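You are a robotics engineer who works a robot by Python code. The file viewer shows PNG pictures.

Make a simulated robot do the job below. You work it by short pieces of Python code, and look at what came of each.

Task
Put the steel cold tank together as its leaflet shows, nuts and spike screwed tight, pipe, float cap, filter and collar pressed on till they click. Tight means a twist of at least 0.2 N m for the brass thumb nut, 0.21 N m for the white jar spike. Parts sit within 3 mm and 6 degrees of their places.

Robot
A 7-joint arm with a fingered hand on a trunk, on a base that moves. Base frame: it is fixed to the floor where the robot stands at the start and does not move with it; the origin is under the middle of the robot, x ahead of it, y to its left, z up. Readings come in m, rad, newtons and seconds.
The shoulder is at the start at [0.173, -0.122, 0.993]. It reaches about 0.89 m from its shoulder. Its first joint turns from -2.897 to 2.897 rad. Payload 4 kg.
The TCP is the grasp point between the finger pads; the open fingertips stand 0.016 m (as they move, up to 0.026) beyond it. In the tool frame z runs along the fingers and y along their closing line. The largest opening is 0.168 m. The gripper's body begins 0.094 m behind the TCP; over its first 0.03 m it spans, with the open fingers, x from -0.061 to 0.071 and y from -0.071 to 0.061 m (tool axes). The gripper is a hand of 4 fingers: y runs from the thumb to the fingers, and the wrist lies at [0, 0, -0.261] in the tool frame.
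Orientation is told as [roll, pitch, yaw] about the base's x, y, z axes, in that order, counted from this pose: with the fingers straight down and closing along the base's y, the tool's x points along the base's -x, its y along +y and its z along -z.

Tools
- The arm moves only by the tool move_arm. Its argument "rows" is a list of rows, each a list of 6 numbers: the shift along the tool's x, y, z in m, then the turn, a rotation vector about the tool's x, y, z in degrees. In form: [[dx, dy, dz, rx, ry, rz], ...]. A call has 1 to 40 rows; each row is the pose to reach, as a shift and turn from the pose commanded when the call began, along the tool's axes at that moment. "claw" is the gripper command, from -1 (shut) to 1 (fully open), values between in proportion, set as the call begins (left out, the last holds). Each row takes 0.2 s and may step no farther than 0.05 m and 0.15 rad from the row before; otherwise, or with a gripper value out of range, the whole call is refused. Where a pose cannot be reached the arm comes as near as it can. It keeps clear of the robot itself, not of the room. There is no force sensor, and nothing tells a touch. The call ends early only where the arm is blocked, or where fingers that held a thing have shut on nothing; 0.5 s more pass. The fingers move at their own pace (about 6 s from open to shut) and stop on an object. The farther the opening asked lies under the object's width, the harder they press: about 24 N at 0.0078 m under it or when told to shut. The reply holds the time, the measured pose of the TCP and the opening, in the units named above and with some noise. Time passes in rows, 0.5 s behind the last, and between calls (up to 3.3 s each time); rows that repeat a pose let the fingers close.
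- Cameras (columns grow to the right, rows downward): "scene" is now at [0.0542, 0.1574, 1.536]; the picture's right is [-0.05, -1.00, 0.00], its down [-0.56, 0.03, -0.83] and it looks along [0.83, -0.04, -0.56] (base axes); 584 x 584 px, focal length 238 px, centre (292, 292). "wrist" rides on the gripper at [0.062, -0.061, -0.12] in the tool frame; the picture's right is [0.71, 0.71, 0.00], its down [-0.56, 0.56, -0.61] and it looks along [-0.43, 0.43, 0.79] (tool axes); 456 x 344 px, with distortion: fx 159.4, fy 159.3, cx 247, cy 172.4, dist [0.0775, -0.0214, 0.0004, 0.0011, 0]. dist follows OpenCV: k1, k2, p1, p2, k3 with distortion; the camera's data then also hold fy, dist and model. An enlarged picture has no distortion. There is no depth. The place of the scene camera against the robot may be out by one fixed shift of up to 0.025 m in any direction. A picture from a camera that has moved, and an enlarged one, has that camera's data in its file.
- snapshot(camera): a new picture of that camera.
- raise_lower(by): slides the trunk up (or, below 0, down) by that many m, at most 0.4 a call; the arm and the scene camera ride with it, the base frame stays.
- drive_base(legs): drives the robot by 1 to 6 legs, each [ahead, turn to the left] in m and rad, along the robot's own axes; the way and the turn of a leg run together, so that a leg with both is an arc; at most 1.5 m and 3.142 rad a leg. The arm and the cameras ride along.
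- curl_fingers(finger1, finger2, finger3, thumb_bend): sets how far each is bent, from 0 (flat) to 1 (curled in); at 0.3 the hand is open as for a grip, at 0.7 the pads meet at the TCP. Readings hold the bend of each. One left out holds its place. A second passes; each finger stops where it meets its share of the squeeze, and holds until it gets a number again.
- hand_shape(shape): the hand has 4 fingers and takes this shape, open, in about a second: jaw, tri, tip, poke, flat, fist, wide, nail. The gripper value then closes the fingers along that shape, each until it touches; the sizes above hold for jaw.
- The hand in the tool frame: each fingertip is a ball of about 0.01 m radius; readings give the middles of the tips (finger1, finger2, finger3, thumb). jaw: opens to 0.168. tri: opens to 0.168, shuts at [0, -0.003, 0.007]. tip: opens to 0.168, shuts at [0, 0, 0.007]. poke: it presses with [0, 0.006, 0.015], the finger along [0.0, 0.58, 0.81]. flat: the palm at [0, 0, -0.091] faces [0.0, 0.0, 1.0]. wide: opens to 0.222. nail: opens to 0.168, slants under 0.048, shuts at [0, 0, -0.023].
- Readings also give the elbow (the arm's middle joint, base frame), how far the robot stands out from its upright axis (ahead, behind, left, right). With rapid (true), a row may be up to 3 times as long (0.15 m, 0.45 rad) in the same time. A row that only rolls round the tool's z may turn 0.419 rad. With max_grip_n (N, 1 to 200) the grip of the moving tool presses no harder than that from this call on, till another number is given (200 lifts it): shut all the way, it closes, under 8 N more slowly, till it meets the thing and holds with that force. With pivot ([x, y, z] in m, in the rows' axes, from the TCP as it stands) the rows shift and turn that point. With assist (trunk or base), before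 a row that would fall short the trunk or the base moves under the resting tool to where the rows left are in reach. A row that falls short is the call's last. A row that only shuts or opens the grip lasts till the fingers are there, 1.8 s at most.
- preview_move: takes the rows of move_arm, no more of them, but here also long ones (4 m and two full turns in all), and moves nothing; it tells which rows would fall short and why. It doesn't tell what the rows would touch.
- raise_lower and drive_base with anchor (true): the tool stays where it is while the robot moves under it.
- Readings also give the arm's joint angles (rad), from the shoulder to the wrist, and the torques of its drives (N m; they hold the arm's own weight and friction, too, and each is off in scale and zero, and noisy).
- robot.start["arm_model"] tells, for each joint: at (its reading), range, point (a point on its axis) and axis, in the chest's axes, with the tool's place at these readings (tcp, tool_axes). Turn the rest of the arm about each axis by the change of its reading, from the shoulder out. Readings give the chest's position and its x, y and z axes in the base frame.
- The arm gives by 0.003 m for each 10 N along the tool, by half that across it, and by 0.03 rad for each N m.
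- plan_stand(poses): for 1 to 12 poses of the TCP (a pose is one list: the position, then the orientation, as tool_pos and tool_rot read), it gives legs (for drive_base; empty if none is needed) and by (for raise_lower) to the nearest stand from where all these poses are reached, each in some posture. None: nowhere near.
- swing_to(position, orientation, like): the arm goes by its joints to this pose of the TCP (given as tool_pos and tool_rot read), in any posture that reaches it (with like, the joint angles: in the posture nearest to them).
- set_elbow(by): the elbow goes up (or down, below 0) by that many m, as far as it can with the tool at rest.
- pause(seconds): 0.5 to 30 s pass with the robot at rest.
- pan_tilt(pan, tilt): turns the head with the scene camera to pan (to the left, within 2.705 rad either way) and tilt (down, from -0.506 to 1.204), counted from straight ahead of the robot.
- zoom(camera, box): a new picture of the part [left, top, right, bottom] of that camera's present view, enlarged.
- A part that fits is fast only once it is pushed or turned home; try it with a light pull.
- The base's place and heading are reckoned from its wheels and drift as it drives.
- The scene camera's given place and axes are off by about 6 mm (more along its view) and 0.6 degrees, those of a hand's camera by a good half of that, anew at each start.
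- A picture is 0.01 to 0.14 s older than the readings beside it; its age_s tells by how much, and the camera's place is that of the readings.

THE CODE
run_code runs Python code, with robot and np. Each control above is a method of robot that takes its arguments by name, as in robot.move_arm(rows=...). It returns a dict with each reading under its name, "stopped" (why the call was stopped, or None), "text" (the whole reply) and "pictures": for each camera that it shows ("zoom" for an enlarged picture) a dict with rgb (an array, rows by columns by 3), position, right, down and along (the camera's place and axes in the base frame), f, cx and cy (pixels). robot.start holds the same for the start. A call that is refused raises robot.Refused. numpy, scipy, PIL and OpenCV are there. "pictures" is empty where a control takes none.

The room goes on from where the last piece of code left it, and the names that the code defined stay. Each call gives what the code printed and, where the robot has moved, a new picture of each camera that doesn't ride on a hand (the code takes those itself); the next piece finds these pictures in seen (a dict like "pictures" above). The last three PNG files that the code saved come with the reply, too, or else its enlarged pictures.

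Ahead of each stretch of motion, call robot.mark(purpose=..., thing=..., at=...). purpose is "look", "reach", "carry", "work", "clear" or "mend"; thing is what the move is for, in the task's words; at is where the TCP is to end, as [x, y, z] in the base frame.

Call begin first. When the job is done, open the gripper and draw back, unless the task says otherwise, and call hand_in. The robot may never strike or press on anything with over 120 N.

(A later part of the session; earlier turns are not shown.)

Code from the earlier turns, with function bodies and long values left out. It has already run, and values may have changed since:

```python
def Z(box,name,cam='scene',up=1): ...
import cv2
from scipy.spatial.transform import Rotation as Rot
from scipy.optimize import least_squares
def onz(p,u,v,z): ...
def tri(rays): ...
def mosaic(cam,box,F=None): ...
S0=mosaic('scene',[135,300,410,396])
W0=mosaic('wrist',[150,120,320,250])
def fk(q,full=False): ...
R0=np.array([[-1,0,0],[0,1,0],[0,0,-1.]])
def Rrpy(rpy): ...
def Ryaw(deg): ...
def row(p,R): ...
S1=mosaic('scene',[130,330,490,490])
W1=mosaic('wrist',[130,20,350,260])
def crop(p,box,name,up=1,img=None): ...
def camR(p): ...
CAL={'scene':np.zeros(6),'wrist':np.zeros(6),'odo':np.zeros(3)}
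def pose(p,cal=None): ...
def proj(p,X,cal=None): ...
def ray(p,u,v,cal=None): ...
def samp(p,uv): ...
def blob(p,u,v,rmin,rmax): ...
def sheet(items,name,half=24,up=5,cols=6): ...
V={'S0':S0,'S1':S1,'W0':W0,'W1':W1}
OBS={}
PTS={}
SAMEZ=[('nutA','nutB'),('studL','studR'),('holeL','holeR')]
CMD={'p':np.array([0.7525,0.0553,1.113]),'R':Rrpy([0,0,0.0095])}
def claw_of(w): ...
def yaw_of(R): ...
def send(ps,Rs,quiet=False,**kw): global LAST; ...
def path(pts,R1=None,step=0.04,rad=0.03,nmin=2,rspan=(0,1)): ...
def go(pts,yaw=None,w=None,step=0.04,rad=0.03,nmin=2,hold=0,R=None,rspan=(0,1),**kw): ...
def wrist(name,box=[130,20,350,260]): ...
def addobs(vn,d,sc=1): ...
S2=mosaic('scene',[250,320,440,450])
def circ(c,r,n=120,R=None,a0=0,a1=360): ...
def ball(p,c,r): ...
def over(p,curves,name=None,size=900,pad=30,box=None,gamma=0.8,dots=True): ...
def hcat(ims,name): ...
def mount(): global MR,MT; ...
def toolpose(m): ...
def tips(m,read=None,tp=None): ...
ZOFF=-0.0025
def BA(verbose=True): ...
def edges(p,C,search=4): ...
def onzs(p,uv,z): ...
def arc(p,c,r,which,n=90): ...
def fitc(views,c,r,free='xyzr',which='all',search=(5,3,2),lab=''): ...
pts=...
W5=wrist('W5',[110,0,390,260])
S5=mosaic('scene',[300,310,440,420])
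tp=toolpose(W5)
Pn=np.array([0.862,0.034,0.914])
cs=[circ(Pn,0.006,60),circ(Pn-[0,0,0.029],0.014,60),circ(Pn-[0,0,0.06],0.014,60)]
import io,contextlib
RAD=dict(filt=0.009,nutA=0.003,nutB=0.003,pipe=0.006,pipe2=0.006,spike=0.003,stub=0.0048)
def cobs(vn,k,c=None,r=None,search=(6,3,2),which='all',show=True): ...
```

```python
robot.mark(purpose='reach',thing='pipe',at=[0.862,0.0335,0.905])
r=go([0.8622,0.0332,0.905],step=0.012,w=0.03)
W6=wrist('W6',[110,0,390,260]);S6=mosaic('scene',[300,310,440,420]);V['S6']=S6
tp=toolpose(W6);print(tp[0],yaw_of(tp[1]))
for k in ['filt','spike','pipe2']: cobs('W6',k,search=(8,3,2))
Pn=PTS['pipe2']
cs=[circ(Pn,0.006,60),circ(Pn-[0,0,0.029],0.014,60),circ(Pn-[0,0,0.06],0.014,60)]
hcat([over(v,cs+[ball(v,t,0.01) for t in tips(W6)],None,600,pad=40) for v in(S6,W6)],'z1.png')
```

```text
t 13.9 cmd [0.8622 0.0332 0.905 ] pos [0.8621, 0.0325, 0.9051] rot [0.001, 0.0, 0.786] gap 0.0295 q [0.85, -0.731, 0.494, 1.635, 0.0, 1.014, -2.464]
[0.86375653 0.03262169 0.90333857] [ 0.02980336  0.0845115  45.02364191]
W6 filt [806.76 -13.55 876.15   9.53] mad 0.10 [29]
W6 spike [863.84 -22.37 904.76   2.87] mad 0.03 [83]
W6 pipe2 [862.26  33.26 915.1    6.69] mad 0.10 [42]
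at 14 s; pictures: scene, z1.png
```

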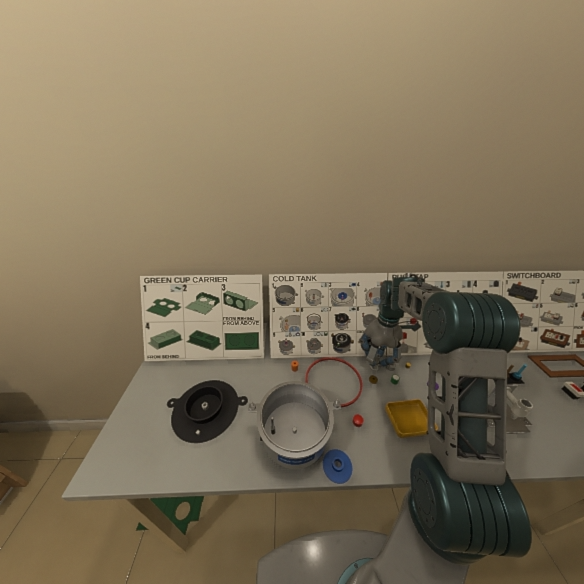

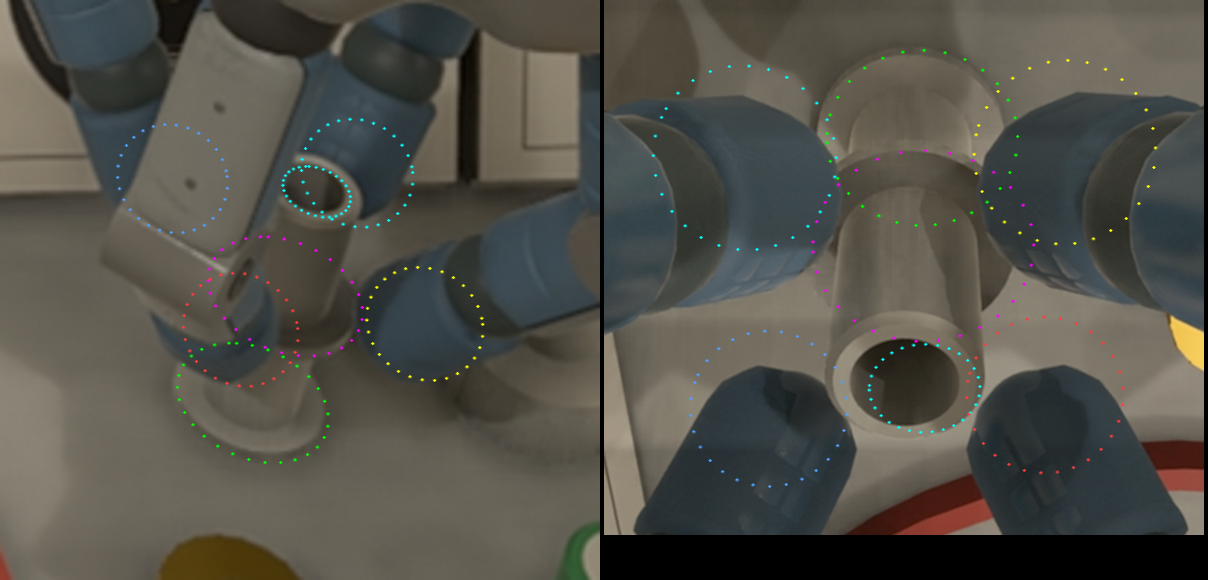

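```python
for n in ['W2','W3','W5','W6']:
    m=V[n];rd=m['read'];p,R=fk(np.array(rd['joint angles']));Rc=Rot.from_rotvec([0,0,0.0102]).as_matrix();p=Rc@p+[0.2778,0.2002,1.073];R=Rc@R
    tp=toolpose(m);c=m['cmd'][0]
    print(n,'cam',((tp[0]-c)*1000).round(1),yaw_of(tp[1]).round(2),'read',((rd['tool_pos']-c)*1000).round(1),'fk',((p-c)*1000).round(1),yaw_of(R).round(2))
for i in range(3):
    p=robot.snapshot(camera='wrist')['pictures']['wrist'];print(p['position'],p['along'],p['age_s'])
print(W6['position'],W6['along'])
for k in ['filt','spike','pipe2']:
    OBS.pop(('W6',k));cobs('W6',k,c=PTS[k]+[0.0018,-0.0006,0],search=(10,4,2))
```

```text
W2 cam [ 1.1  0.8 -1.3] [ 0.06  0.05 45.04] read [-0.3  1.2 -0.3] fk [ 1.4  1.1 -0.9] [ 0.13  0.07 45.17]
W3 cam [-0.3 -0.3 -0.5] [ 0.02  0.04 45.04] read [ 0.3 -0.1 -1.6] fk [ 1.4 -1.2 -0.4] [ 0.06  0.05 44.88]
W5 cam [ 0.2  1.6 -0.7] [ 0.05 -0.1  45.05] read [-1.   0.5 -0.7] fk [2.  1.1 0.6] [ 0.01 -0.06 45.1 ]
W6 cam [ 1.6 -0.6 -1.7] [ 0.03  0.08 45.02] read [-0.1 -0.7  0.1] fk [ 1.5 -1.3 -0. ] [ 0.07  0.05 44.94]
[ 0.864  -0.0531  1.0236] [-0.0014  0.6138 -0.7894] 0.038
[ 0.864  -0.0531  1.0236] [-0.0014  0.6138 -0.7894] 0.038
[ 0.864  -0.0531  1.0236] [-0.0014  0.6138 -0.7894] 0.038
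[ 0.864  -0.0531  1.0236] [-0.0014  0.6138 -0.7894]
W6 filt [808.42 -13.91 876.15   8.8 ] mad 0.00 [90]
W6 spike [863.84 -22.37 904.76   2.87] mad 0.03 [83]
W6 pipe2 [863.99  32.82 915.1    5.91] mad 0.00 [90]
at 14 s; pictures: none, as the robot has not moved
```

```python
MT=np.array([0.0615,-0.061,-0.12]);s_=np.sqrt(.5);sa=0.6144;ca=np.sqrt(1-sa*sa)
MR=np.array([[s_,s_,0],[-ca*s_,ca*s_,-sa],[-sa*s_,sa*s_,ca]]).T
W0['cmd']=(np.array([0.475,-0.15,1.113]),R0.copy());W1['cmd']=(np.array([0.7525,0.0553,1.113]),Rrpy([0,0,0.0095]))
def rv(v): return cv2.Rodrigues(np.asarray(v,float))[0]
def toolpose(m):
    d=m.get('d',np.zeros(6));return m['cmd'][0]+d[:3],rv(d[3:])@m['cmd'][1]
def camtool(m):
    Rt=camR(m)@MR.T;return np.array(m['position'])-Rt@MT,Rt
def pose(p,cal=None):
    cal=cal or CAL;c=cal[p['cam']]
    if p['cam']=='wrist':
        t,Rt=toolpose(p);o=t+Rt@MT;R=Rt@MR
    else:
        if '_R' not in p: p['_R']=camR(p)
        R=p['_R'];o=np.array(p['position'],float)
    o=o+R@c[:3];R=R@rv(c[3:])
    if p.get('stand0'):
        Rz=rv([0,0,cal['odo'][2]]);o=Rz@o+[cal['odo'][0],cal['odo'][1],0];R=Rz@R
    return o,R
EOBS={}
def eobs(vn,k,c=None,r=None,search=(7,3,2),which='all',show=True):
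    p=V[vn];r=r or RAD[k];RAD.setdefault(k,r)
    if c is None:
        c=np.array(PTS[k],float)
        if (vn,k) in OBS: c=onzs(p,OBS[(vn,k)],c[2])[0]
    c=np.array(c,float);PTS.setdefault(k,c.copy())
    with contextlib.redirect_stdout(io.StringIO()) as f:
        x=fitc([p],c,r,'xy',which,search[:-1]);x=fitc([p],x[:3],r,'xyr',which,search[-2:],lab=f'{vn} {k}')
    if show: print(f.getvalue().strip().split('\n')[-1],'d',((x[:3]-PTS[k])[:2]*1000).round(2))
    e=edges(p,arc(p,x[:3],x[3],which),2)
    sc=np.linalg.norm(np.diff(proj(p,circ(x[:3],x[3],60)),axis=0),axis=1).sum()/(2*np.pi*x[3])
    e=e[np.abs(np.linalg.norm(onzs(p,e,x[2])[:,:2]-x[:2],axis=1)-x[3])*sc<0.7]
    if len(e)<25: print('  rejected',vn,k);return x
    EOBS[(vn,k)]=(e[np.linspace(0,len(e)-1,20).astype(int)],sc);OBS.pop((vn,k),None);return x
def BA(verbose=True):
    allk=[k for _,k in list(OBS)+list(EOBS)]
    names=sorted({k for k in allk if allk.count(k)>1});rn=sorted({k for _,k in EOBS if k in names})
    wv=[vn for vn in V if V[vn]['cam']=='wrist' and any(v==vn and k in names for v,k in list(OBS)+list(EOBS))]
    x0=np.r_[CAL['scene'],CAL['wrist'],CAL['odo'],np.ravel([PTS[k] for k in names]),[RAD[k] for k in rn],np.ravel([V[v].get('d',np.zeros(6)) for v in wv])]
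    n1=15+3*len(names);n2=n1+len(rn);rep={}
    def f(x):
        cal={'scene':x[:6],'wrist':x[6:12],'odo':x[12:15]};P=dict(zip(names,x[15:n1].reshape(-1,3)));Rr=dict(zip(rn,x[n1:n2]));res=[]
        for v,d in zip(wv,x[n2:].reshape(-1,6)):
            V[v]['d']=d.copy();s=V[v].get('sig',1);res+=[d[:3]/0.0004/s,d[3:]/0.001/s]
        PO={vn:pose(V[vn],cal) for vn in {v for v,_ in list(OBS)+list(EOBS)}}
        for (vn,k),uv in OBS.items():
            if k in P:
                p=V[vn];o,R=PO[vn];Y=(P[k]-o)@R;e=np.array([p['cx'],p['cy']])+p['f']*Y[:2]/Y[2]-uv;res.append(e/0.5);rep[(vn,k)]=e
        for (vn,k),(uv,sc) in EOBS.items():
            if k in P:
                p=V[vn];o,R=PO[vn];d=((uv-[p['cx'],p['cy']])/p['f'])@R.T[:2]+R[:,2];X=o[:2]+d[:,:2]*((P[k][2]-o[2])/d[:,2])[:,None]-P[k][:2]
                e=(np.hypot(X[:,0],X[:,1])-Rr[k])*sc;res.append(e/0.7);rep[(vn,k)]=e
        res+= [x[:3]/0.015,x[3:6]/0.008,x[6:9]/0.003,x[9:12]/0.005,x[12:14]/0.01,x[14:15]/0.02,[(0.6144*x[7]-0.789*x[8]-ZOFF)/0.0001]]
        res.append(np.array([(P[a][2]-P[b][2])/0.0001 for a,b in SAMEZ]))
        res.append([(np.linalg.norm(P['studL']-P['studR'])-np.linalg.norm(P['holeL']-P['holeR']))/0.0002])
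        return np.concatenate(res)
    s=least_squares(f,x0,x_scale=0.001,loss='soft_l1',f_scale=2.5,max_nfev=40);f(s.x)
    sd=np.sqrt(np.diag(np.linalg.pinv(s.jac.T@s.jac)))
    CAL.update(scene=s.x[:6],wrist=s.x[6:12],odo=s.x[12:15]);PTS.update(dict(zip(names,s.x[15:n1].reshape(-1,3))));RAD.update(dict(zip(rn,s.x[n1:n2])))
    print('cal',(s.x[:15]*1000).round(1),'\nsd ',(sd[:15]*1000).round(1))
    for v in wv[-12:]: print(v,(V[v]['d']*1000).round(2))
    if verbose:
        for i,k in enumerate(names):
            if verbose is True or k in verbose: print(k,PTS[k].round(4),'r %.2f'%(RAD.get(k,0)*1000),(sd[15+3*i:18+3*i]*1000).round(1),{vn:round(float(np.abs(e).max()),1) for (vn,kk),e in rep.items() if kk==k})
for (vn,k) in list(OBS):
    if k in RAD and not (k=='stub' and vn=='S0'): eobs(vn,k,search=(3,2,2),show=False)
for vn in('S0','S1'): eobs(vn,'rim',c=fitc([S0,S1],[PTS['stub'][0],PTS['stub'][1],PTS['stub'][2]+0.076],0.081)[:3],r=0.081)
# gasket top inner edge
g=np.array([onzs(W1,uv,0.863)[0] for uv in [(611,775),(1013,760),(815,598),(800,949)]]);gc=np.linalg.lstsq(np.c_[2*g[:,:2],np.ones(4)],(g[:,:2]**2).sum(1),rcond=None)[0];gr=np.sqrt(gc[2]+gc[0]**2+gc[1]**2);print(gc,gr)
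BA()
```

```text
[655.16 318.91 964.39  80.68] mad 0.09 [84, 90]
S0 rim [655.25 318.89 964.39  80.6 ] mad 0.14 [84] d [ 0.09 -0.03]
 [655.16 318.91 964.39  80.68] mad 0.09 [84, 90]
S1 rim [655.14 318.93 964.39  80.7 ] mad 0.05 [90] d [-0.02  0.02]
[ 0.81597761  0.18337819 -0.6923329 ] 0.0843452486159507
cal [18.8 -1.9  8.7 -3.4  3.  -3.3  1.6 -0.7  2.6  0.8  0.2  0.  -1.2 -2.5  2.2] 
sd  [2.4 1.4 2.  1.3 3.5 2.4 1.1 0.8 0.6 1.2 2.7 3.3 1.2 1.4 0.6]
W0 [ 0.   -0.06 -0.05 -0.4  -0.12 -0.23]
W1 [ 0.01  0.08  0.06  0.32  0.03 -0.11]
W2 [-0.07  0.4  -0.34  0.16 -0.62  0.1 ]
W3 [-0.08 -0.49  0.17  0.21 -0.04 -0.68]
W5 [ 0.2   0.84  0.78 -1.63 -1.05 -1.49]
W6 [-0.08 -0.73 -0.53  1.01  2.39  4.34]
baf [0.5768 0.2155 0.8683] r 0.00 [1.  1.2 1.2] {'S0': 0.2, 'S1': 0.2}
cap [ 0.8633 -0.0884  0.8649] r 0.00 [1.3 1.1 0.8] {'S0': 0.2, 'S1': 0.3, 'W0': 0.1}
filt [ 0.8072 -0.0193  0.8737] r 8.98 [1.  0.9 0.7] {'S0': 0.1, 'S1': 0.3, 'W0': 0.2, 'W1': 0.2, 'W2': 0.5, 'W3': 0.4, 'W5': 0.8, 'S5': 0.2, 'W6': 0.6}
flo [0.8681 0.3061 0.8806] r 0.00 [0.8 0.8 0.8] {'S0': 0.2, 'S1': 0.1, 'W1': 0.1, 'W2': 0.1}
grey [ 0.6546 -0.1878  0.8901] r 0.00 [1.7 1.4 1. ] {'S0': 0.0, 'W0': 0.0}
holeL [0.7561 0.6811 0.8566] r 0.00 [2.3 1.7 1.5] {'S0': 0.3, 'S1': 0.5}
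holeR [0.7548 0.4689 0.8566] r 0.00 [1.6 1.2 1.5] {'S0': 0.1, 'S1': 0.3}
lidc [0.7362 0.5756 0.8729] r 0.00 [2.  1.5 1.7] {'S0': 0.2, 'S1': 0.1}
nutA [0.8102 0.0518 0.8655] r 3.19 [0.8 0.8 0.7] {'S0': 0.6, 'S1': 0.2, 'W0': 0.5, 'W1': 0.2, 'W2': 0.6, 'S5': 0.2}
nutB [ 0.7176 -0.1183  0.8655] r 3.12 [1.3 1.2 0.7] {'S0': 0.3, 'S1': 0.2, 'W0': 0.1}
pipe [0.8689 0.0576 0.9137] r 6.04 [0.8 0.8 0.6] {'S0': 0.6, 'S1': 0.3, 'W0': 0.4, 'W1': 0.1, 'W2': 0.4}
pipe2 [0.8631 0.029  0.9137] r 6.08 [0.9 0.8 0.6] {'W5': 1.0, 'S5': 0.5, 'W6': 1.1}
rim [0.6519 0.3169 0.963 ] r 81.72 [1.  1.1 0.9] {'S0': 0.3, 'S1': 0.4}
rod [0.6525 0.3739 0.9423] r 0.00 [1.3 1.1 1.2] {'S0': 0.1, 'S1': 0.1}
spike [ 0.8637 -0.0274  0.9024] r 2.97 [1.  1.  0.7] {'W2': 0.3, 'W3': 0.2, 'W5': 1.3, 'W6': 0.7}
stub [0.6519 0.317  0.8859] r 4.71 [1.1 1.1 1.2] {'S0': 0.4, 'S1': 0.1}
studL [0.6738 0.423  0.9792] r 0.00 [1.4 1.2 0.9] {'S0': 0.5, 'S1': 0.3}
studR [0.6726 0.2108 0.9792] r 0.00 [0.9 1.  0.9] {'S0': 0.5, 'S1': 0.4}
vent [0.6629 0.5757 0.8666] r 0.00 [1.9 1.6 1.6] {'S0': 0.0, 'S1': 0.0}
wash [ 0.7872 -0.1377  0.8553] r 0.00 [1.4 1.2 0.8] {'S0': 0.5, 'S1': 0.5, 'W0': 0.8}
at 14 s; pictures: none, as the robot has not moved
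```

```python
def showfit(keys,name,size=300):
    ims=[]
    for vn,k in keys:
        e=EOBS[(vn,k)][0];p=V[vn]
        ims.append(over(p,[np.repeat(onzs(p,e,PTS[k][2]),2,axis=0),circ(PTS[k],RAD[k],60)],None,size,pad=15))
    hcat(ims,name)
showfit([('W3','spike'),('W5','spike'),('W6','spike'),('W5','pipe2'),('W6','pipe2')],'z1.png',260)
for k in['pipe2','filt','nutA']: eobs('S6',k,search=(3,2,2))
x=fitc([S6,W6],PTS['pipe2'],0.006)
cs=[circ(x[:3],0.006,60),circ(x[:3]-[0,0,0.029],0.014,60),circ(x[:3]-[0,0,0.06],0.014,60)]
hcat([over(v,cs+[ball(v,t,0.01) for t in tips(W6)],None,600,pad=40) for v in(S6,W6)],'z2.png')
```

```text
S6 pipe2 [863.54  29.4  913.71   5.93] mad 0.02 [79] d [0.48 0.44]
S6 filt [807.2  -19.25 873.72   8.98] mad 0.00 [90] d [0.02 0.  ]
S6 nutA [810.25  51.68 865.54   3.19] mad 0.00 [90] d [ 0.04 -0.08]
 [863.2   29.03 913.7    6.04] mad 0.05 [90, 90]
at 14 s; pictures: z1.png, z2.png
```

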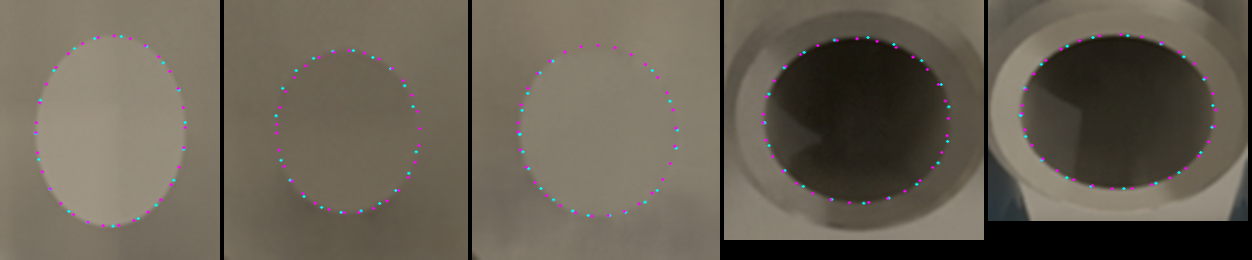

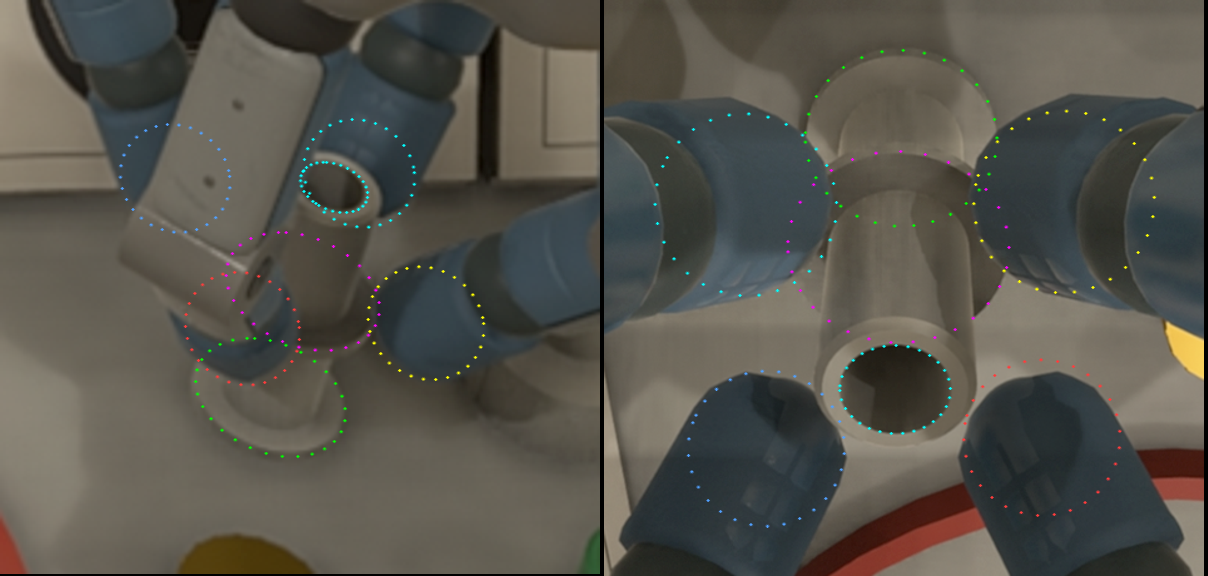

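```python
robot.mark(purpose='reach',thing='pipe',at=[0.863,0.029,0.904])
r=go([0.8631,0.0292,0.9045],nmin=2)
r=send([CMD['p']]*2,[CMD['R']]*2,claw=-1)
print(r['text'])
W7=wrist('W7',[110,0,390,260]);S7=mosaic('scene',[300,310,440,420]);V['S7']=S7
for k in ['filt','spike']: eobs('W7',k,search=(12,6,3,2))
PTS['pipe3']=PTS['pipe2'].copy();RAD['pipe3']=0.006
for v in ['W7','S7']: eobs(v,'pipe3',search=(12,6,3,2) if v=='W7' else (4,3,2))
Pn=PTS['pipe3']
cs=[circ(Pn,0.006,60),circ(Pn-[0,0,0.029],0.014,60),circ(Pn-[0,0,0.06],0.014,60)]
hcat([over(v,cs+[ball(v,t,0.01) for t in tips(W7)],None,600,pad=40) for v in(S7,W7)],'z1.png')
```

```text
t 14.6 cmd [0.8631 0.0292 0.9045] pos [0.862, 0.0308, 0.9037] rot [-0.001, 0.0, 0.786] gap 0.0295 q [0.852, -0.728, 0.499, 1.632, 0.0, 1.012, -2.47]
t 16.2 cmd [0.8631 0.0292 0.9045] pos [0.8621, 0.0308, 0.9039] rot [-0.001, 0.0, 0.786] gap 0.0121 q [0.852, -0.728, 0.497, 1.632, 0.0, 1.012, -2.471]
time: 16.2
tool_pos: [0.8621, 0.0308, 0.9039]
tool_rot: [-0.001, 0.0, 0.786]
finger_gap: 0.0121
shape: jaw
bend: [0.68, 0.67, 0.68, 0.67]
fingertips: [[0.0147, 0.0004, 0.0068], [-0.0003, 0.0159, 0.0059], [-0.0153, -0.0002, 0.0062], [0.0, -0.0145, 0.0064]]
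joint angles: [0.852, -0.728, 0.497, 1.632, 0.0, 1.012, -2.471]
joint torques: [0.07, 0.21, -12.92, -6.53, -0.06, -0.07, 0.0]
elbow: [0.6012, 0.0586, 1.2868]
joints allow a turn about the tool's z of: [5.76, -0.524]
trunk travel left (down, up): [-0.557, 0.033]
robot x, y, heading: [0.2725, 0.2018, 0.011]
stands out: [0.644, 0.262, 0.267, 0.293]
chest position: [0.2778, 0.2001, 1.073]
chest axes: [[0.9999, 0.0102, 0.0], [-0.0102, 0.9999, 0.0], [0.0, 0.0, 1.0]]
head pan, tilt: [-0.049, 0.59]
W7 filt [807.29 -19.42 873.72   9.01] mad 0.00 [90] d [ 0.11 -0.16]
W7 spike [863.89 -27.7  902.4    2.97] mad 0.02 [88] d [ 0.19 -0.33]
W7 pipe3 [862.67  31.41 913.71   6.15] mad 0.05 [90] d [-0.39  2.45]
S7 pipe3 [863.75  30.26 913.71   6.16] mad 0.03 [68] d [0.69 1.3 ]
at 16 s; pictures: scene, z1.png
```

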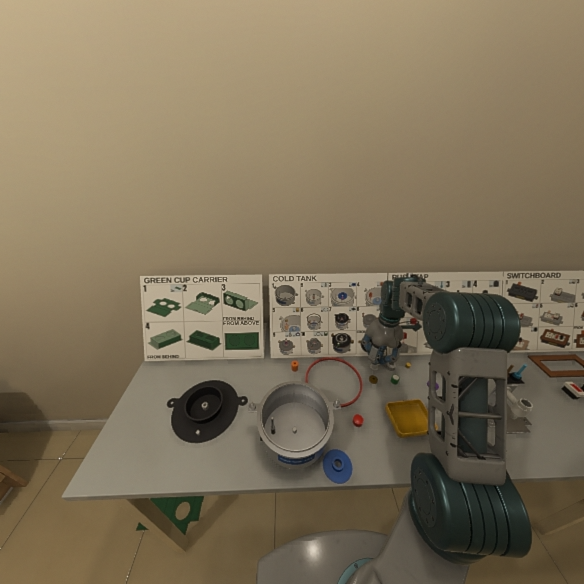

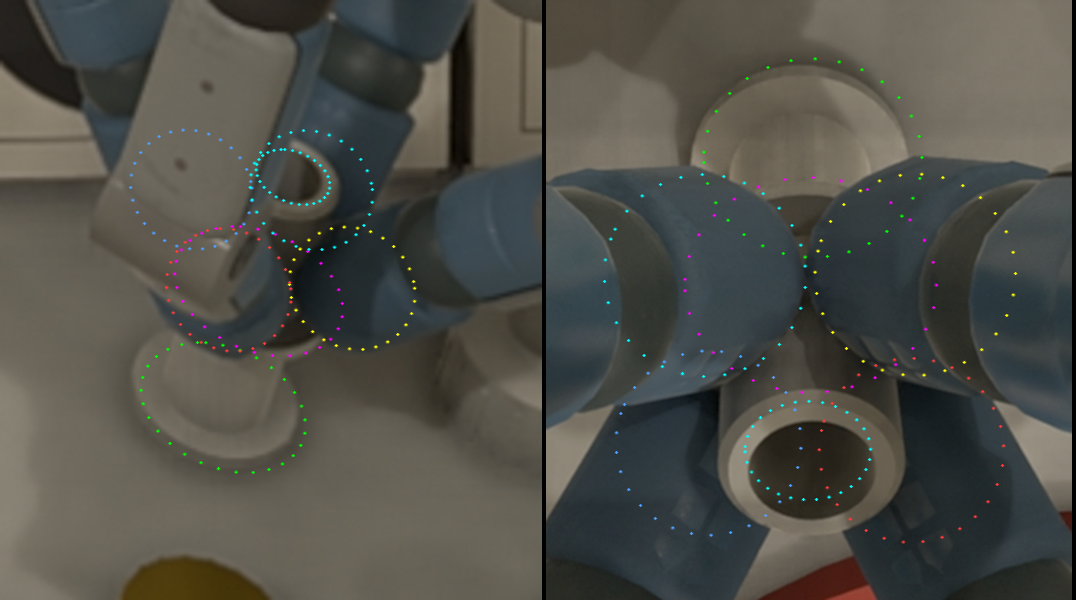

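```python
for k in [('W5','spike'),('W6','spike'),('W7','spike'),('S7','pipe3'),('W7','pipe3'),('S6','pipe2')]: EOBS.pop(k,None)
BA(['pipe','pipe2','filt','stub','rim'])
P=PTS['pipe'];P2=PTS['pipe2']
cs=lambda P:[circ(P,0.006,60),circ(P-[0,0,0.001],0.0089,60),circ(P-[0,0,0.029],0.014,80),circ(P-[0,0,0.032],0.014,80),circ(P-[0,0,0.059],0.014,80),circ(P-[0,0,0.062],0.014,80)]
hcat([over(v,cs(p),None,750,pad=12,gamma=1) for v,p in((S0,P),(S2,P),(W5,P2))],'z1.png')
hcat([over(v,cs(p),None,750,pad=12,gamma=1) for v,p in((W0,P),(W1,P))],'z2.png')
```

```text
cal [19.1 -1.6  8.6 -3.1  2.7 -3.7  1.6 -0.9  2.5  0.8  0.  -0.5 -1.1 -2.6  2.2] 
sd  [2.4 1.4 1.9 1.3 3.4 2.3 1.1 0.8 0.6 1.2 2.7 3.2 1.2 1.3 0.6]
W0 [ 0.   -0.05 -0.08 -0.43 -0.04 -0.18]
W1 [0.01 0.08 0.09 0.28 0.01 0.01]
W2 [-0.04  0.39 -0.26 -0.06 -0.18  0.42]
W3 [ 0.02 -0.52  0.4  -0.02  0.25 -0.31]
W5 [ 0.3   0.69  0.76 -0.28  0.59 -0.54]
W6 [-0.14 -0.81 -0.76  0.36 -0.5   0.71]
W7 [-0.15  0.15 -0.14  0.04 -0.06 -0.09]
filt [ 0.8073 -0.0195  0.8737] r 8.99 [1.  0.9 0.6] {'S0': 0.1, 'S1': 0.2, 'W0': 0.2, 'W1': 0.2, 'W2': 0.4, 'W3': 0.2, 'W5': 0.4, 'S5': 0.2, 'W6': 0.6, 'S6': 0.0, 'W7': 0.1}
pipe [0.8689 0.0574 0.9137] r 6.04 [0.8 0.8 0.6] {'S0': 0.6, 'S1': 0.2, 'W0': 0.4, 'W1': 0.1, 'W2': 0.4}
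pipe2 [0.8631 0.0287 0.9135] r 6.08 [0.8 0.8 0.5] {'W5': 0.5, 'S5': 0.6, 'W6': 0.5}
rim [0.6517 0.3167 0.9629] r 81.72 [1.  1.1 0.9] {'S0': 0.2, 'S1': 0.4}
stub [0.6517 0.3167 0.8858] r 4.71 [1.1 1.1 1.2] {'S0': 0.4, 'S1': 0.1}
at 16 s; pictures: z1.png, z2.png
```

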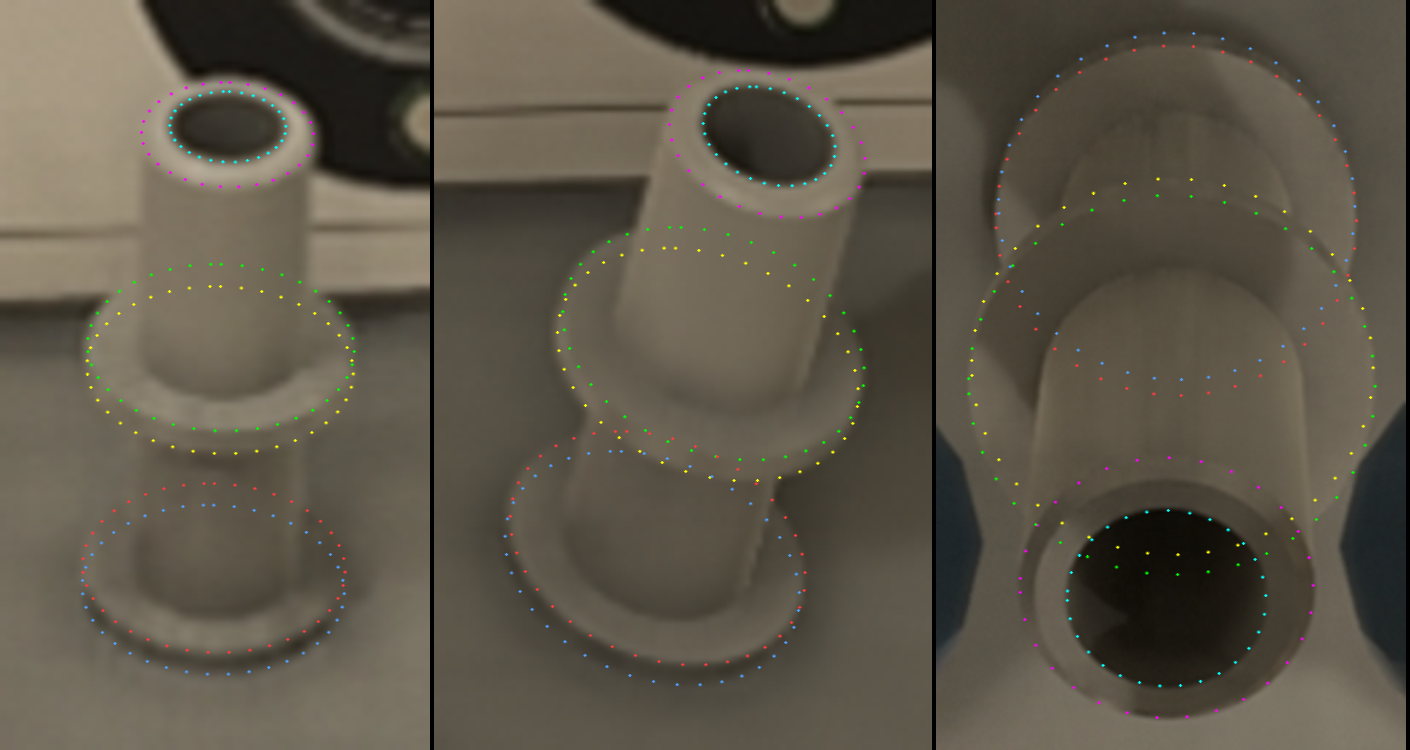

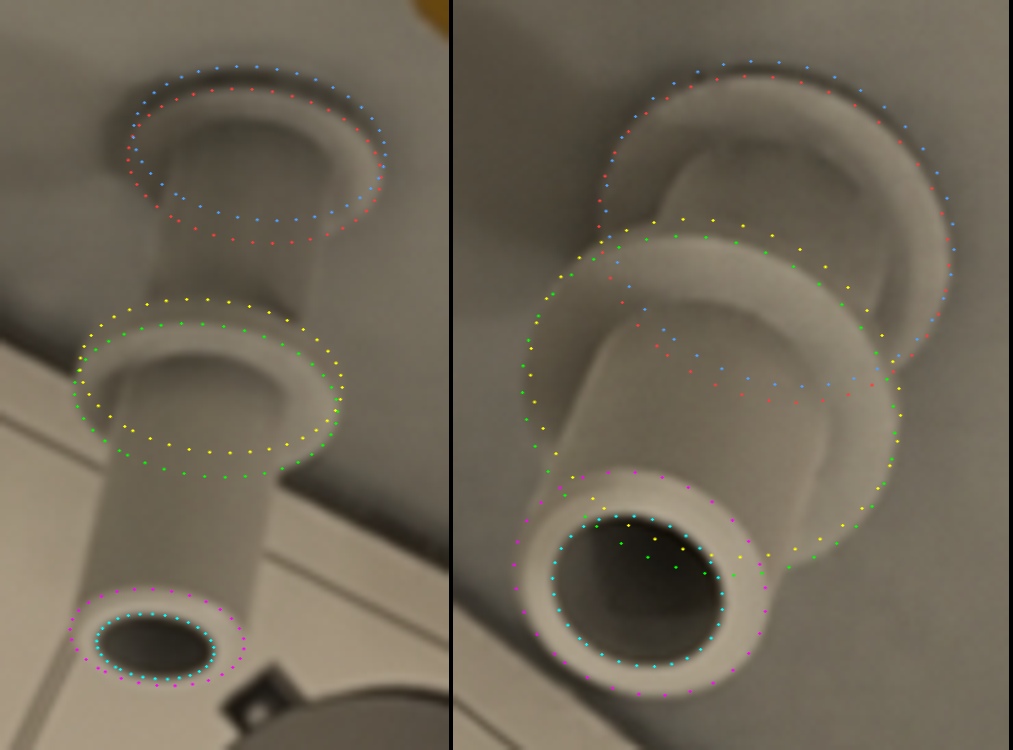

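```python
ZT=0.852
robot.mark(purpose='carry',thing='pipe',at=[0.652,0.317,0.93])
r=go([[0.858,0.035,1.06],[0.6517,0.3167,1.07],[0.6517,0.3167,0.982]],rad=0.06,step=0.04,hold=1)
def both(n,sbox=[230,350,370,480],wbox=[110,0,390,260]):
    w=wrist('W%s'%n,wbox);s=mosaic('scene',sbox);V['S%s'%n]=s;return w,s
W8,S8=both(8)
print(S8['position'],S8['right'],camtool(W8)[0])
crop(W8,[0,0,W8['rgb'].shape[1],W8['rgb'].shape[0]],'z1.png',0.7);crop(S8,[0,0,S8['rgb'].shape[1],S8['rgb'].shape[0]],'z2.png',1.3)
```

```text
t 20.3 cmd [0.6517 0.3167 0.982 ] pos [0.6485, 0.3188, 0.9812] rot [-0.001, 0.0, 0.786] gap 0.0127 q [0.447, -1.292, -0.232, 2.26, -0.002, 1.114, -1.499]
[0.3287 0.3588 1.536 ] [-0.0384 -0.9993  0.    ] [0.65061086 0.31854    0.98208617]
at 20 s; pictures: scene, z1.png, z2.png
```

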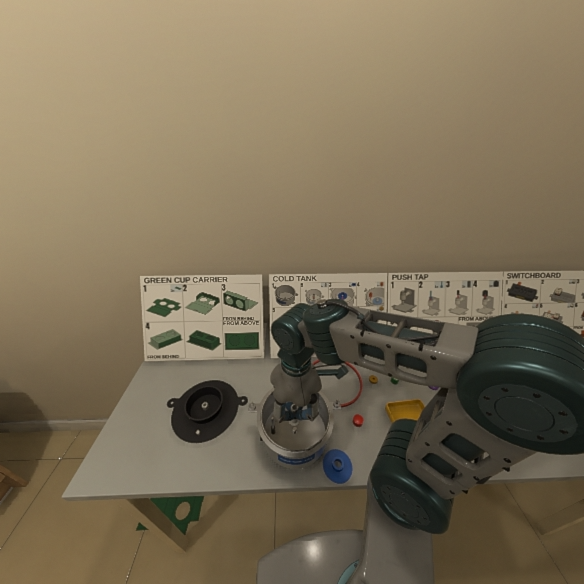

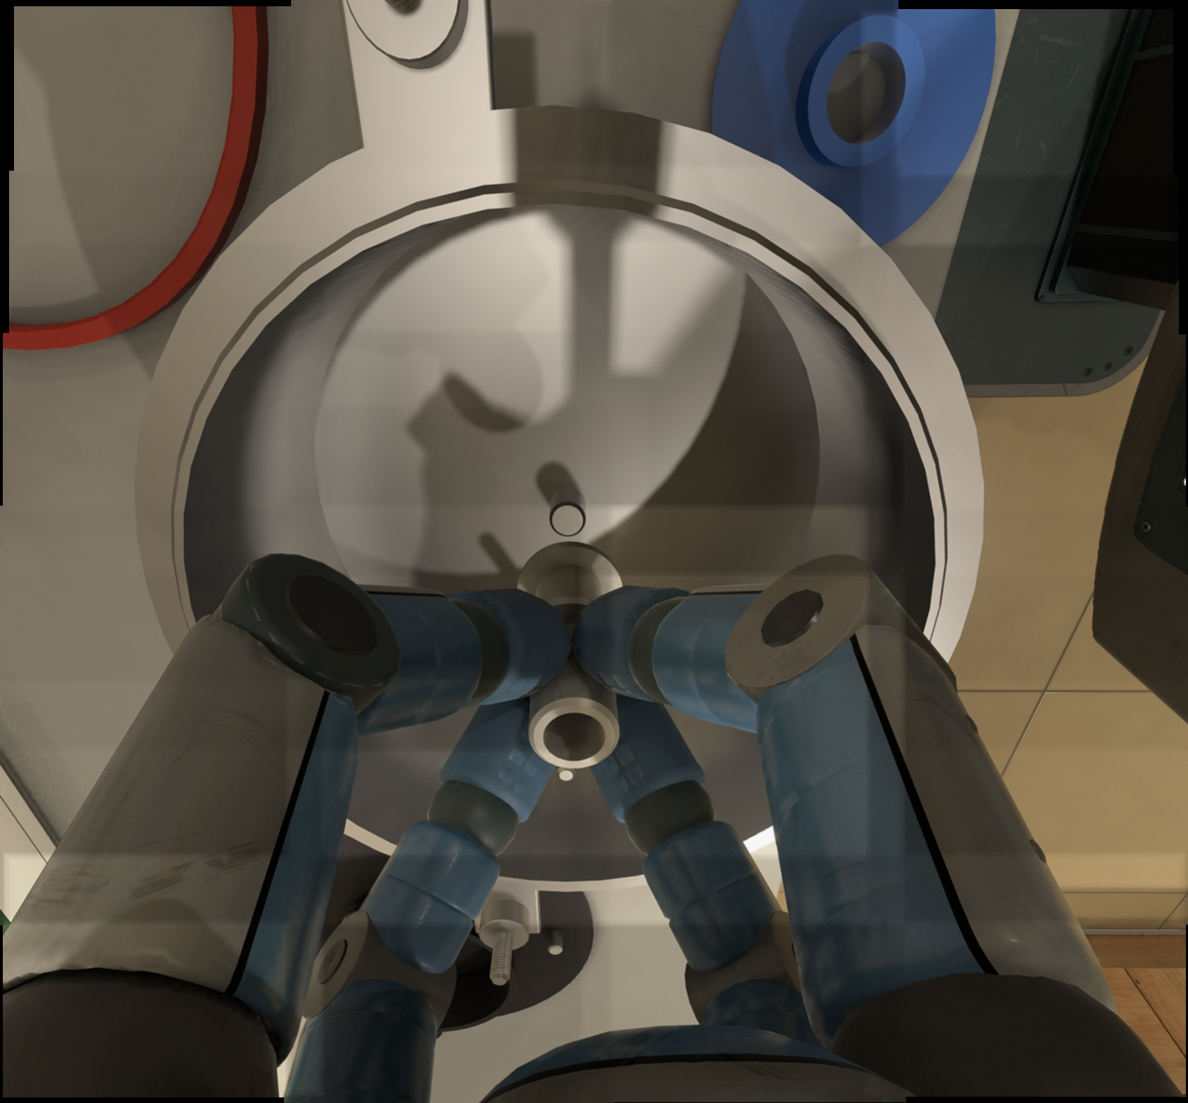

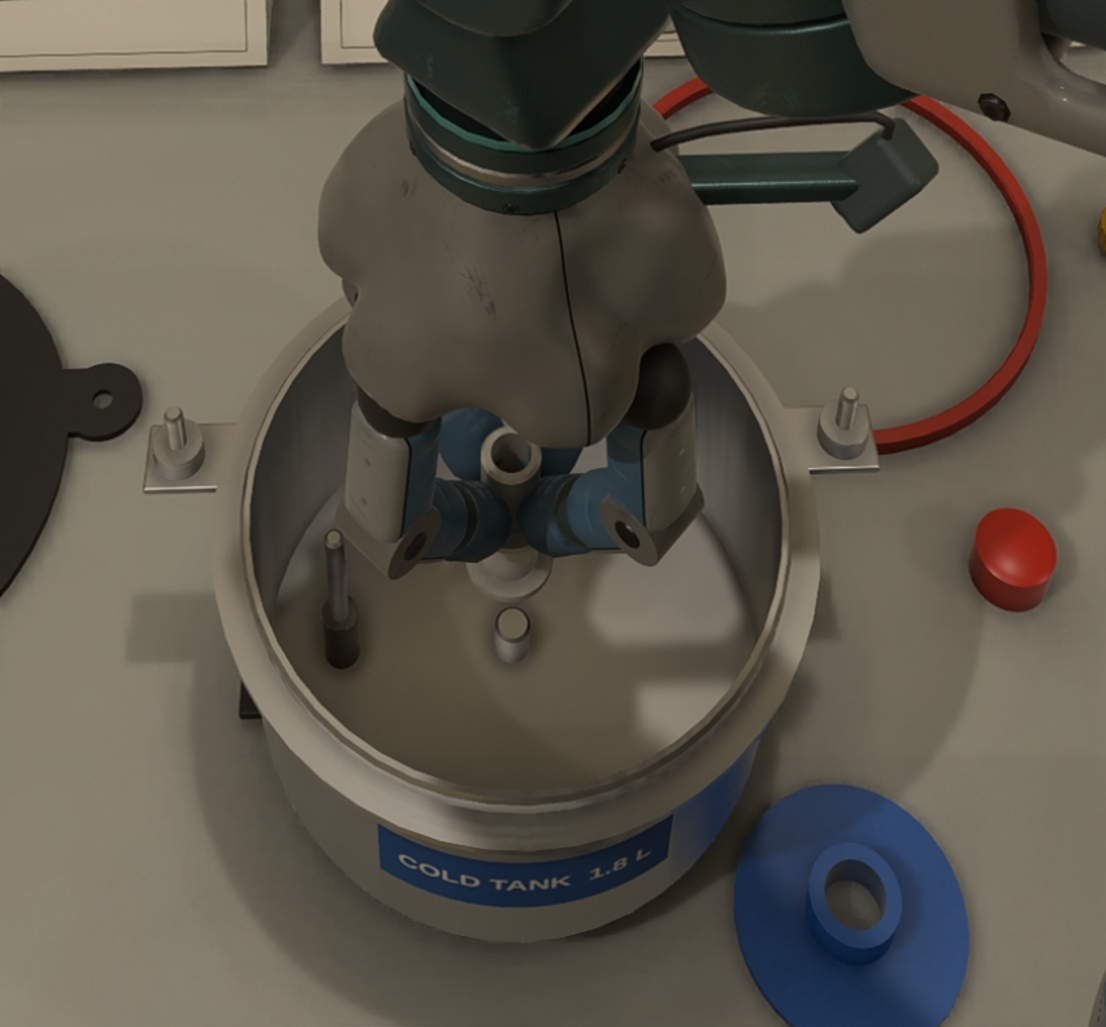

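```python
W8['sig']=3;W8['d']=np.r_[-0.0015,0.0015,0,0,0,0]
def eat(vn,k,u,v,r=None,sc=1,**kw):
    return eobs(vn,k,c=onzs(V[vn],[u/sc,v/sc],PTS[k][2])[0],r=r,**kw)
eat('W8','stub',567.5,520,sc=.7,search=(3,2,2))
eat('W8','baf',866,92,r=0.0098,sc=.7)
eobs('S1','baf',search=(3,2,2));eobs('S0','baf',search=(3,2,2))
OBS[('W8','rod')]=blob(W8,566/.7,775.5/.7,4,12);OBS[('W8','vent')]=np.array([555.5,949.5])/.7
eobs('W8','rim',which=(170,370),search=(10,4,2))
BA(['stub','rim','rod','baf','studL','studR','vent','flo'])
def frame(n):
    n=n/np.linalg.norm(n);a=np.cross([0,0,1],n);s=np.linalg.norm(a)
    return rv(a/s*np.arcsin(s)) if s>1e-9 else np.eye(3)
def fitpart(items,c0,search=(8,4,2),tilt0=(0,0),tsig=0.05,lab=''):
    # items: (view, dz, r, which); part origin c, tilt (nx,ny)
    x=np.r_[c0,tilt0].astype(float)
    def curves(x,n=60):
        R=frame(np.r_[x[3:],1]);return [(arc(p,x[:3]+[0,0,dz],r,w,n)-x[:3])@R.T+x[:3] for p,dz,r,w in items]
    for sr in search:
        E=[edges(it[0],C,sr if it[0]['cam']=='wrist' else max(2,sr/2)) for it,C in zip(items,curves(x))]
        D=[]
        for it,e in zip(items,E):
            p=it[0];o,R=pose(p);D.append((o,((e-[p['cx'],p['cy']])/p['f'])@R.T[:2]+R[:,2]))
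        def f(x,split=False):
            R=frame(np.r_[x[3:],1]);res=[]
            for it,(o,d) in zip(items,D):
                o=(o-x[:3])@R;d=d@R;X=o[:2]+d[:,:2]*((it[1]-o[2])/d[:,2])[:,None];res.append((np.hypot(*X.T)-it[2])*1000)
            return res if split else np.concatenate(res+[x[3:]/tsig*0.1])
        x=least_squares(f,x,loss='cauchy',f_scale=0.2,x_scale=0.001).x
    print(lab,'pos',(x[:3]*1000).round(2),'tilt deg',np.degrees(x[3:]).round(2),[(len(r),round(float(np.median(np.abs(r))),2)) if len(r) else 0 for r in f(x,True)])
    C=curves(x);vs=[]
    for it in items:
        if not any(it[0] is v for v in vs): vs.append(it[0])
    hcat([over(v,[c for c,it in zip(C,items) if it[0] is v],None,650,pad=30) for v in vs],'fit.png')
    return x
def pipeitems(w,s): return [(w,0,0.00605,'all'),(w,-0.059,0.014,(195,345)),(s,0,0.00605,(20,290)),(s,-0.059,0.014,(115,245))]
xp=fitpart(pipeitems(W8,S8),toolpose(W8)[0]+[0,0,0.0115])
def axispt(x,dz): return x[:3]+frame(np.r_[x[3:],1])[:,2]*dz
print('foot',axispt(xp,-0.0615),'stub',PTS['stub'],'tool',toolpose(W8)[0],'axis at tips',axispt(xp,-0.018))
T=PTS['stub'];fitc([W8],[T[0],T[1],0.869],0.0817,'z',which=(180,360),search=(10,4,2),lab='floor')
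```

```text
W8 stub [653.24 317.33 885.82   4.82] mad 0.01 [90] d [1.52 0.62]
W8 baf [578.71 215.83 868.25   9.4 ] mad 0.02 [90] d [2.   0.57]
S1 baf [576.72 215.18 868.25   9.37] mad 0.02 [90] d [ 0.   -0.08]
S0 baf [576.59 215.14 868.25   9.31] mad 0.01 [90] d [-0.13 -0.12]
W8 rim [651.93 316.15 962.91  81.9 ] mad 0.08 [43] d [ 0.19 -0.54]
cal [18.8  0.1 11.2 -2.   3.6 -4.1  2.   0.1  3.3  2.3 -0.   0.7 -0.1 -1.6  2.2] 
sd  [1.8 1.3 1.6 1.1 2.4 1.8 0.9 0.7 0.5 1.1 2.1 2.4 0.9 1.1 0.5]
W0 [-0.08 -0.09  0.03 -0.31 -0.43 -0.09]
W1 [ 0.13  0.11 -0.2   0.06 -0.04  0.09]
W2 [ 0.04  0.37 -0.37  0.31 -0.3   0.58]
W3 [ 0.03 -0.66  0.55 -0.04  0.33 -0.33]
W5 [ 0.32  0.72  0.78 -0.26  0.61 -0.57]
W6 [-0.14 -0.83 -0.58  0.34 -0.48  0.73]
W7 [-0.17  0.16 -0.02  0.03  0.   -0.11]
W8 [-1.1   0.9  -0.59 -9.19  3.32 -3.14]
baf [0.5776 0.2153 0.8684] r 9.41 [0.8 1.  0.8] {'W8': 0.4, 'S1': 0.7, 'S0': 0.6}
flo [0.8678 0.3055 0.8811] r 0.00 [0.7 0.8 0.7] {'S0': 0.2, 'S1': 0.1, 'W1': 0.1, 'W2': 0.2}
rim [0.6517 0.316  0.9634] r 81.46 [0.8 0.9 0.7] {'S0': 0.5, 'S1': 1.5, 'W8': 2.6}
rod [0.6533 0.3734 0.9422] r 0.00 [0.9 0.9 0.8] {'S0': 0.4, 'S1': 1.0, 'W8': 0.6}
stub [0.6528 0.3165 0.8855] r 4.78 [0.8 0.9 0.9] {'S0': 0.5, 'S1': 0.8, 'W8': 0.5}
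studL [0.6739 0.422  0.9791] r 0.00 [1.1 1.  0.8] {'S0': 0.6, 'S1': 0.4}
studR [0.6729 0.2107 0.9791] r 0.00 [0.8 0.8 0.8] {'S0': 0.4, 'S1': 0.5}
vent [0.665  0.5752 0.8627] r 0.00 [1.4 1.3 1.4] {'S0': 2.4, 'S1': 0.7, 'W8': 2.1}
 pos [650.08 318.19 991.24] tilt deg [-1.63  0.04] [(34, 0.12), (50, 0.13), (60, 0.02), (57, 0.11)]
foot [0.65183102 0.31814951 0.92976159] stub [0.65275951 0.31653228 0.88553163] tool [0.65060218 0.31759727 0.98140792] axis at tips [0.65059448 0.31817816 0.973244  ]
floor [652.76 316.53 871.14  81.7 ] mad 0.05 [67]
at 20 s; pictures: fit.png
```

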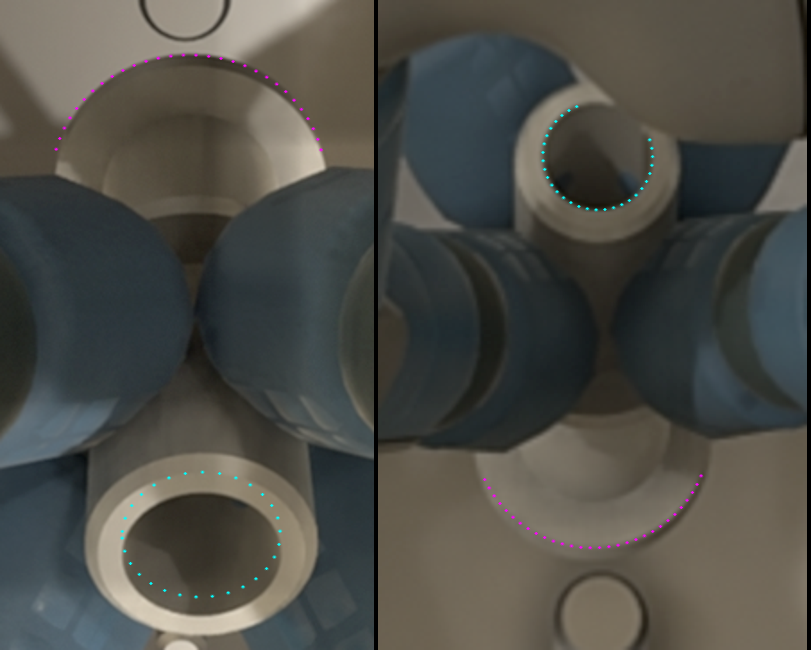

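```python
EOBS.pop(('W8','rim'));ventW8=OBS.pop(('W8','vent'))
BA(['stub','rim','rod','baf','studL','studR','vent','flo'])
T=PTS['rim']
over(W8,[circ(T,RAD['rim'],300),circ(T-[0,0,0.0058],0.0938,300),PTS['vent'],PTS['studL'],PTS['studR'],PTS['rod']],'z1.png',1400,box=[150,0,1450,1450])
print(proj(W8,PTS['vent'])-ventW8,proj(W8,PTS['studL'])*.7)
```

```text
cal [18.  -1.4 10.6 -3.   4.9 -2.4  2.2 -0.4  2.9  1.2 -1.2  1.8 -0.9 -1.5  2.3] 
sd  [1.8 1.3 1.6 1.1 2.5 1.8 0.9 0.7 0.6 1.1 2.2 2.5 0.9 1.1 0.5]
W0 [-0.03 -0.06 -0.1  -0.45 -0.01 -0.23]
W1 [ 0.06  0.09 -0.09  0.16  0.02  0.04]
W2 [ 0.05  0.34 -0.3   0.09 -0.31  0.5 ]
W3 [ 0.07 -0.6   0.51 -0.04  0.31 -0.3 ]
W5 [ 0.32  0.7   0.79 -0.28  0.61 -0.56]
W6 [-0.14 -0.81 -0.63  0.34 -0.49  0.72]
W7 [-0.17  0.17 -0.06  0.03 -0.02 -0.11]
W8 [-1.56  0.59  0.01  0.06  0.77 -1.37]
baf [0.5776 0.2157 0.8683] r 9.39 [0.8 1.  0.8] {'W8': 0.4, 'S1': 0.5, 'S0': 0.4}
flo [0.8682 0.3056 0.8811] r 0.00 [0.7 0.8 0.7] {'S0': 0.2, 'S1': 0.1, 'W1': 0.1, 'W2': 0.1}
rim [0.6526 0.3169 0.9631] r 81.53 [0.9 0.9 0.8] {'S0': 0.2, 'S1': 0.5}
rod [0.653  0.3737 0.9428] r 0.00 [1.  0.9 0.9] {'S0': 0.3, 'S1': 0.1, 'W8': 0.1}
stub [0.6526 0.3169 0.886 ] r 4.79 [0.9 0.9 0.9] {'S0': 0.4, 'S1': 0.3, 'W8': 0.4}
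studL [0.6746 0.4226 0.9792] r 0.00 [1.1 1.  0.8] {'S0': 0.5, 'S1': 0.4}
studR [0.673  0.2109 0.9792] r 0.00 [0.9 0.8 0.8] {'S0': 0.5, 'S1': 0.5}
vent [0.6641 0.5749 0.8668] r 0.00 [1.5 1.3 1.5] {'S0': 0.0, 'S1': 0.0}
[0.49909127 2.8306243 ] [496.03267406 977.62574632]
at 20 s; pictures: z1.png
```

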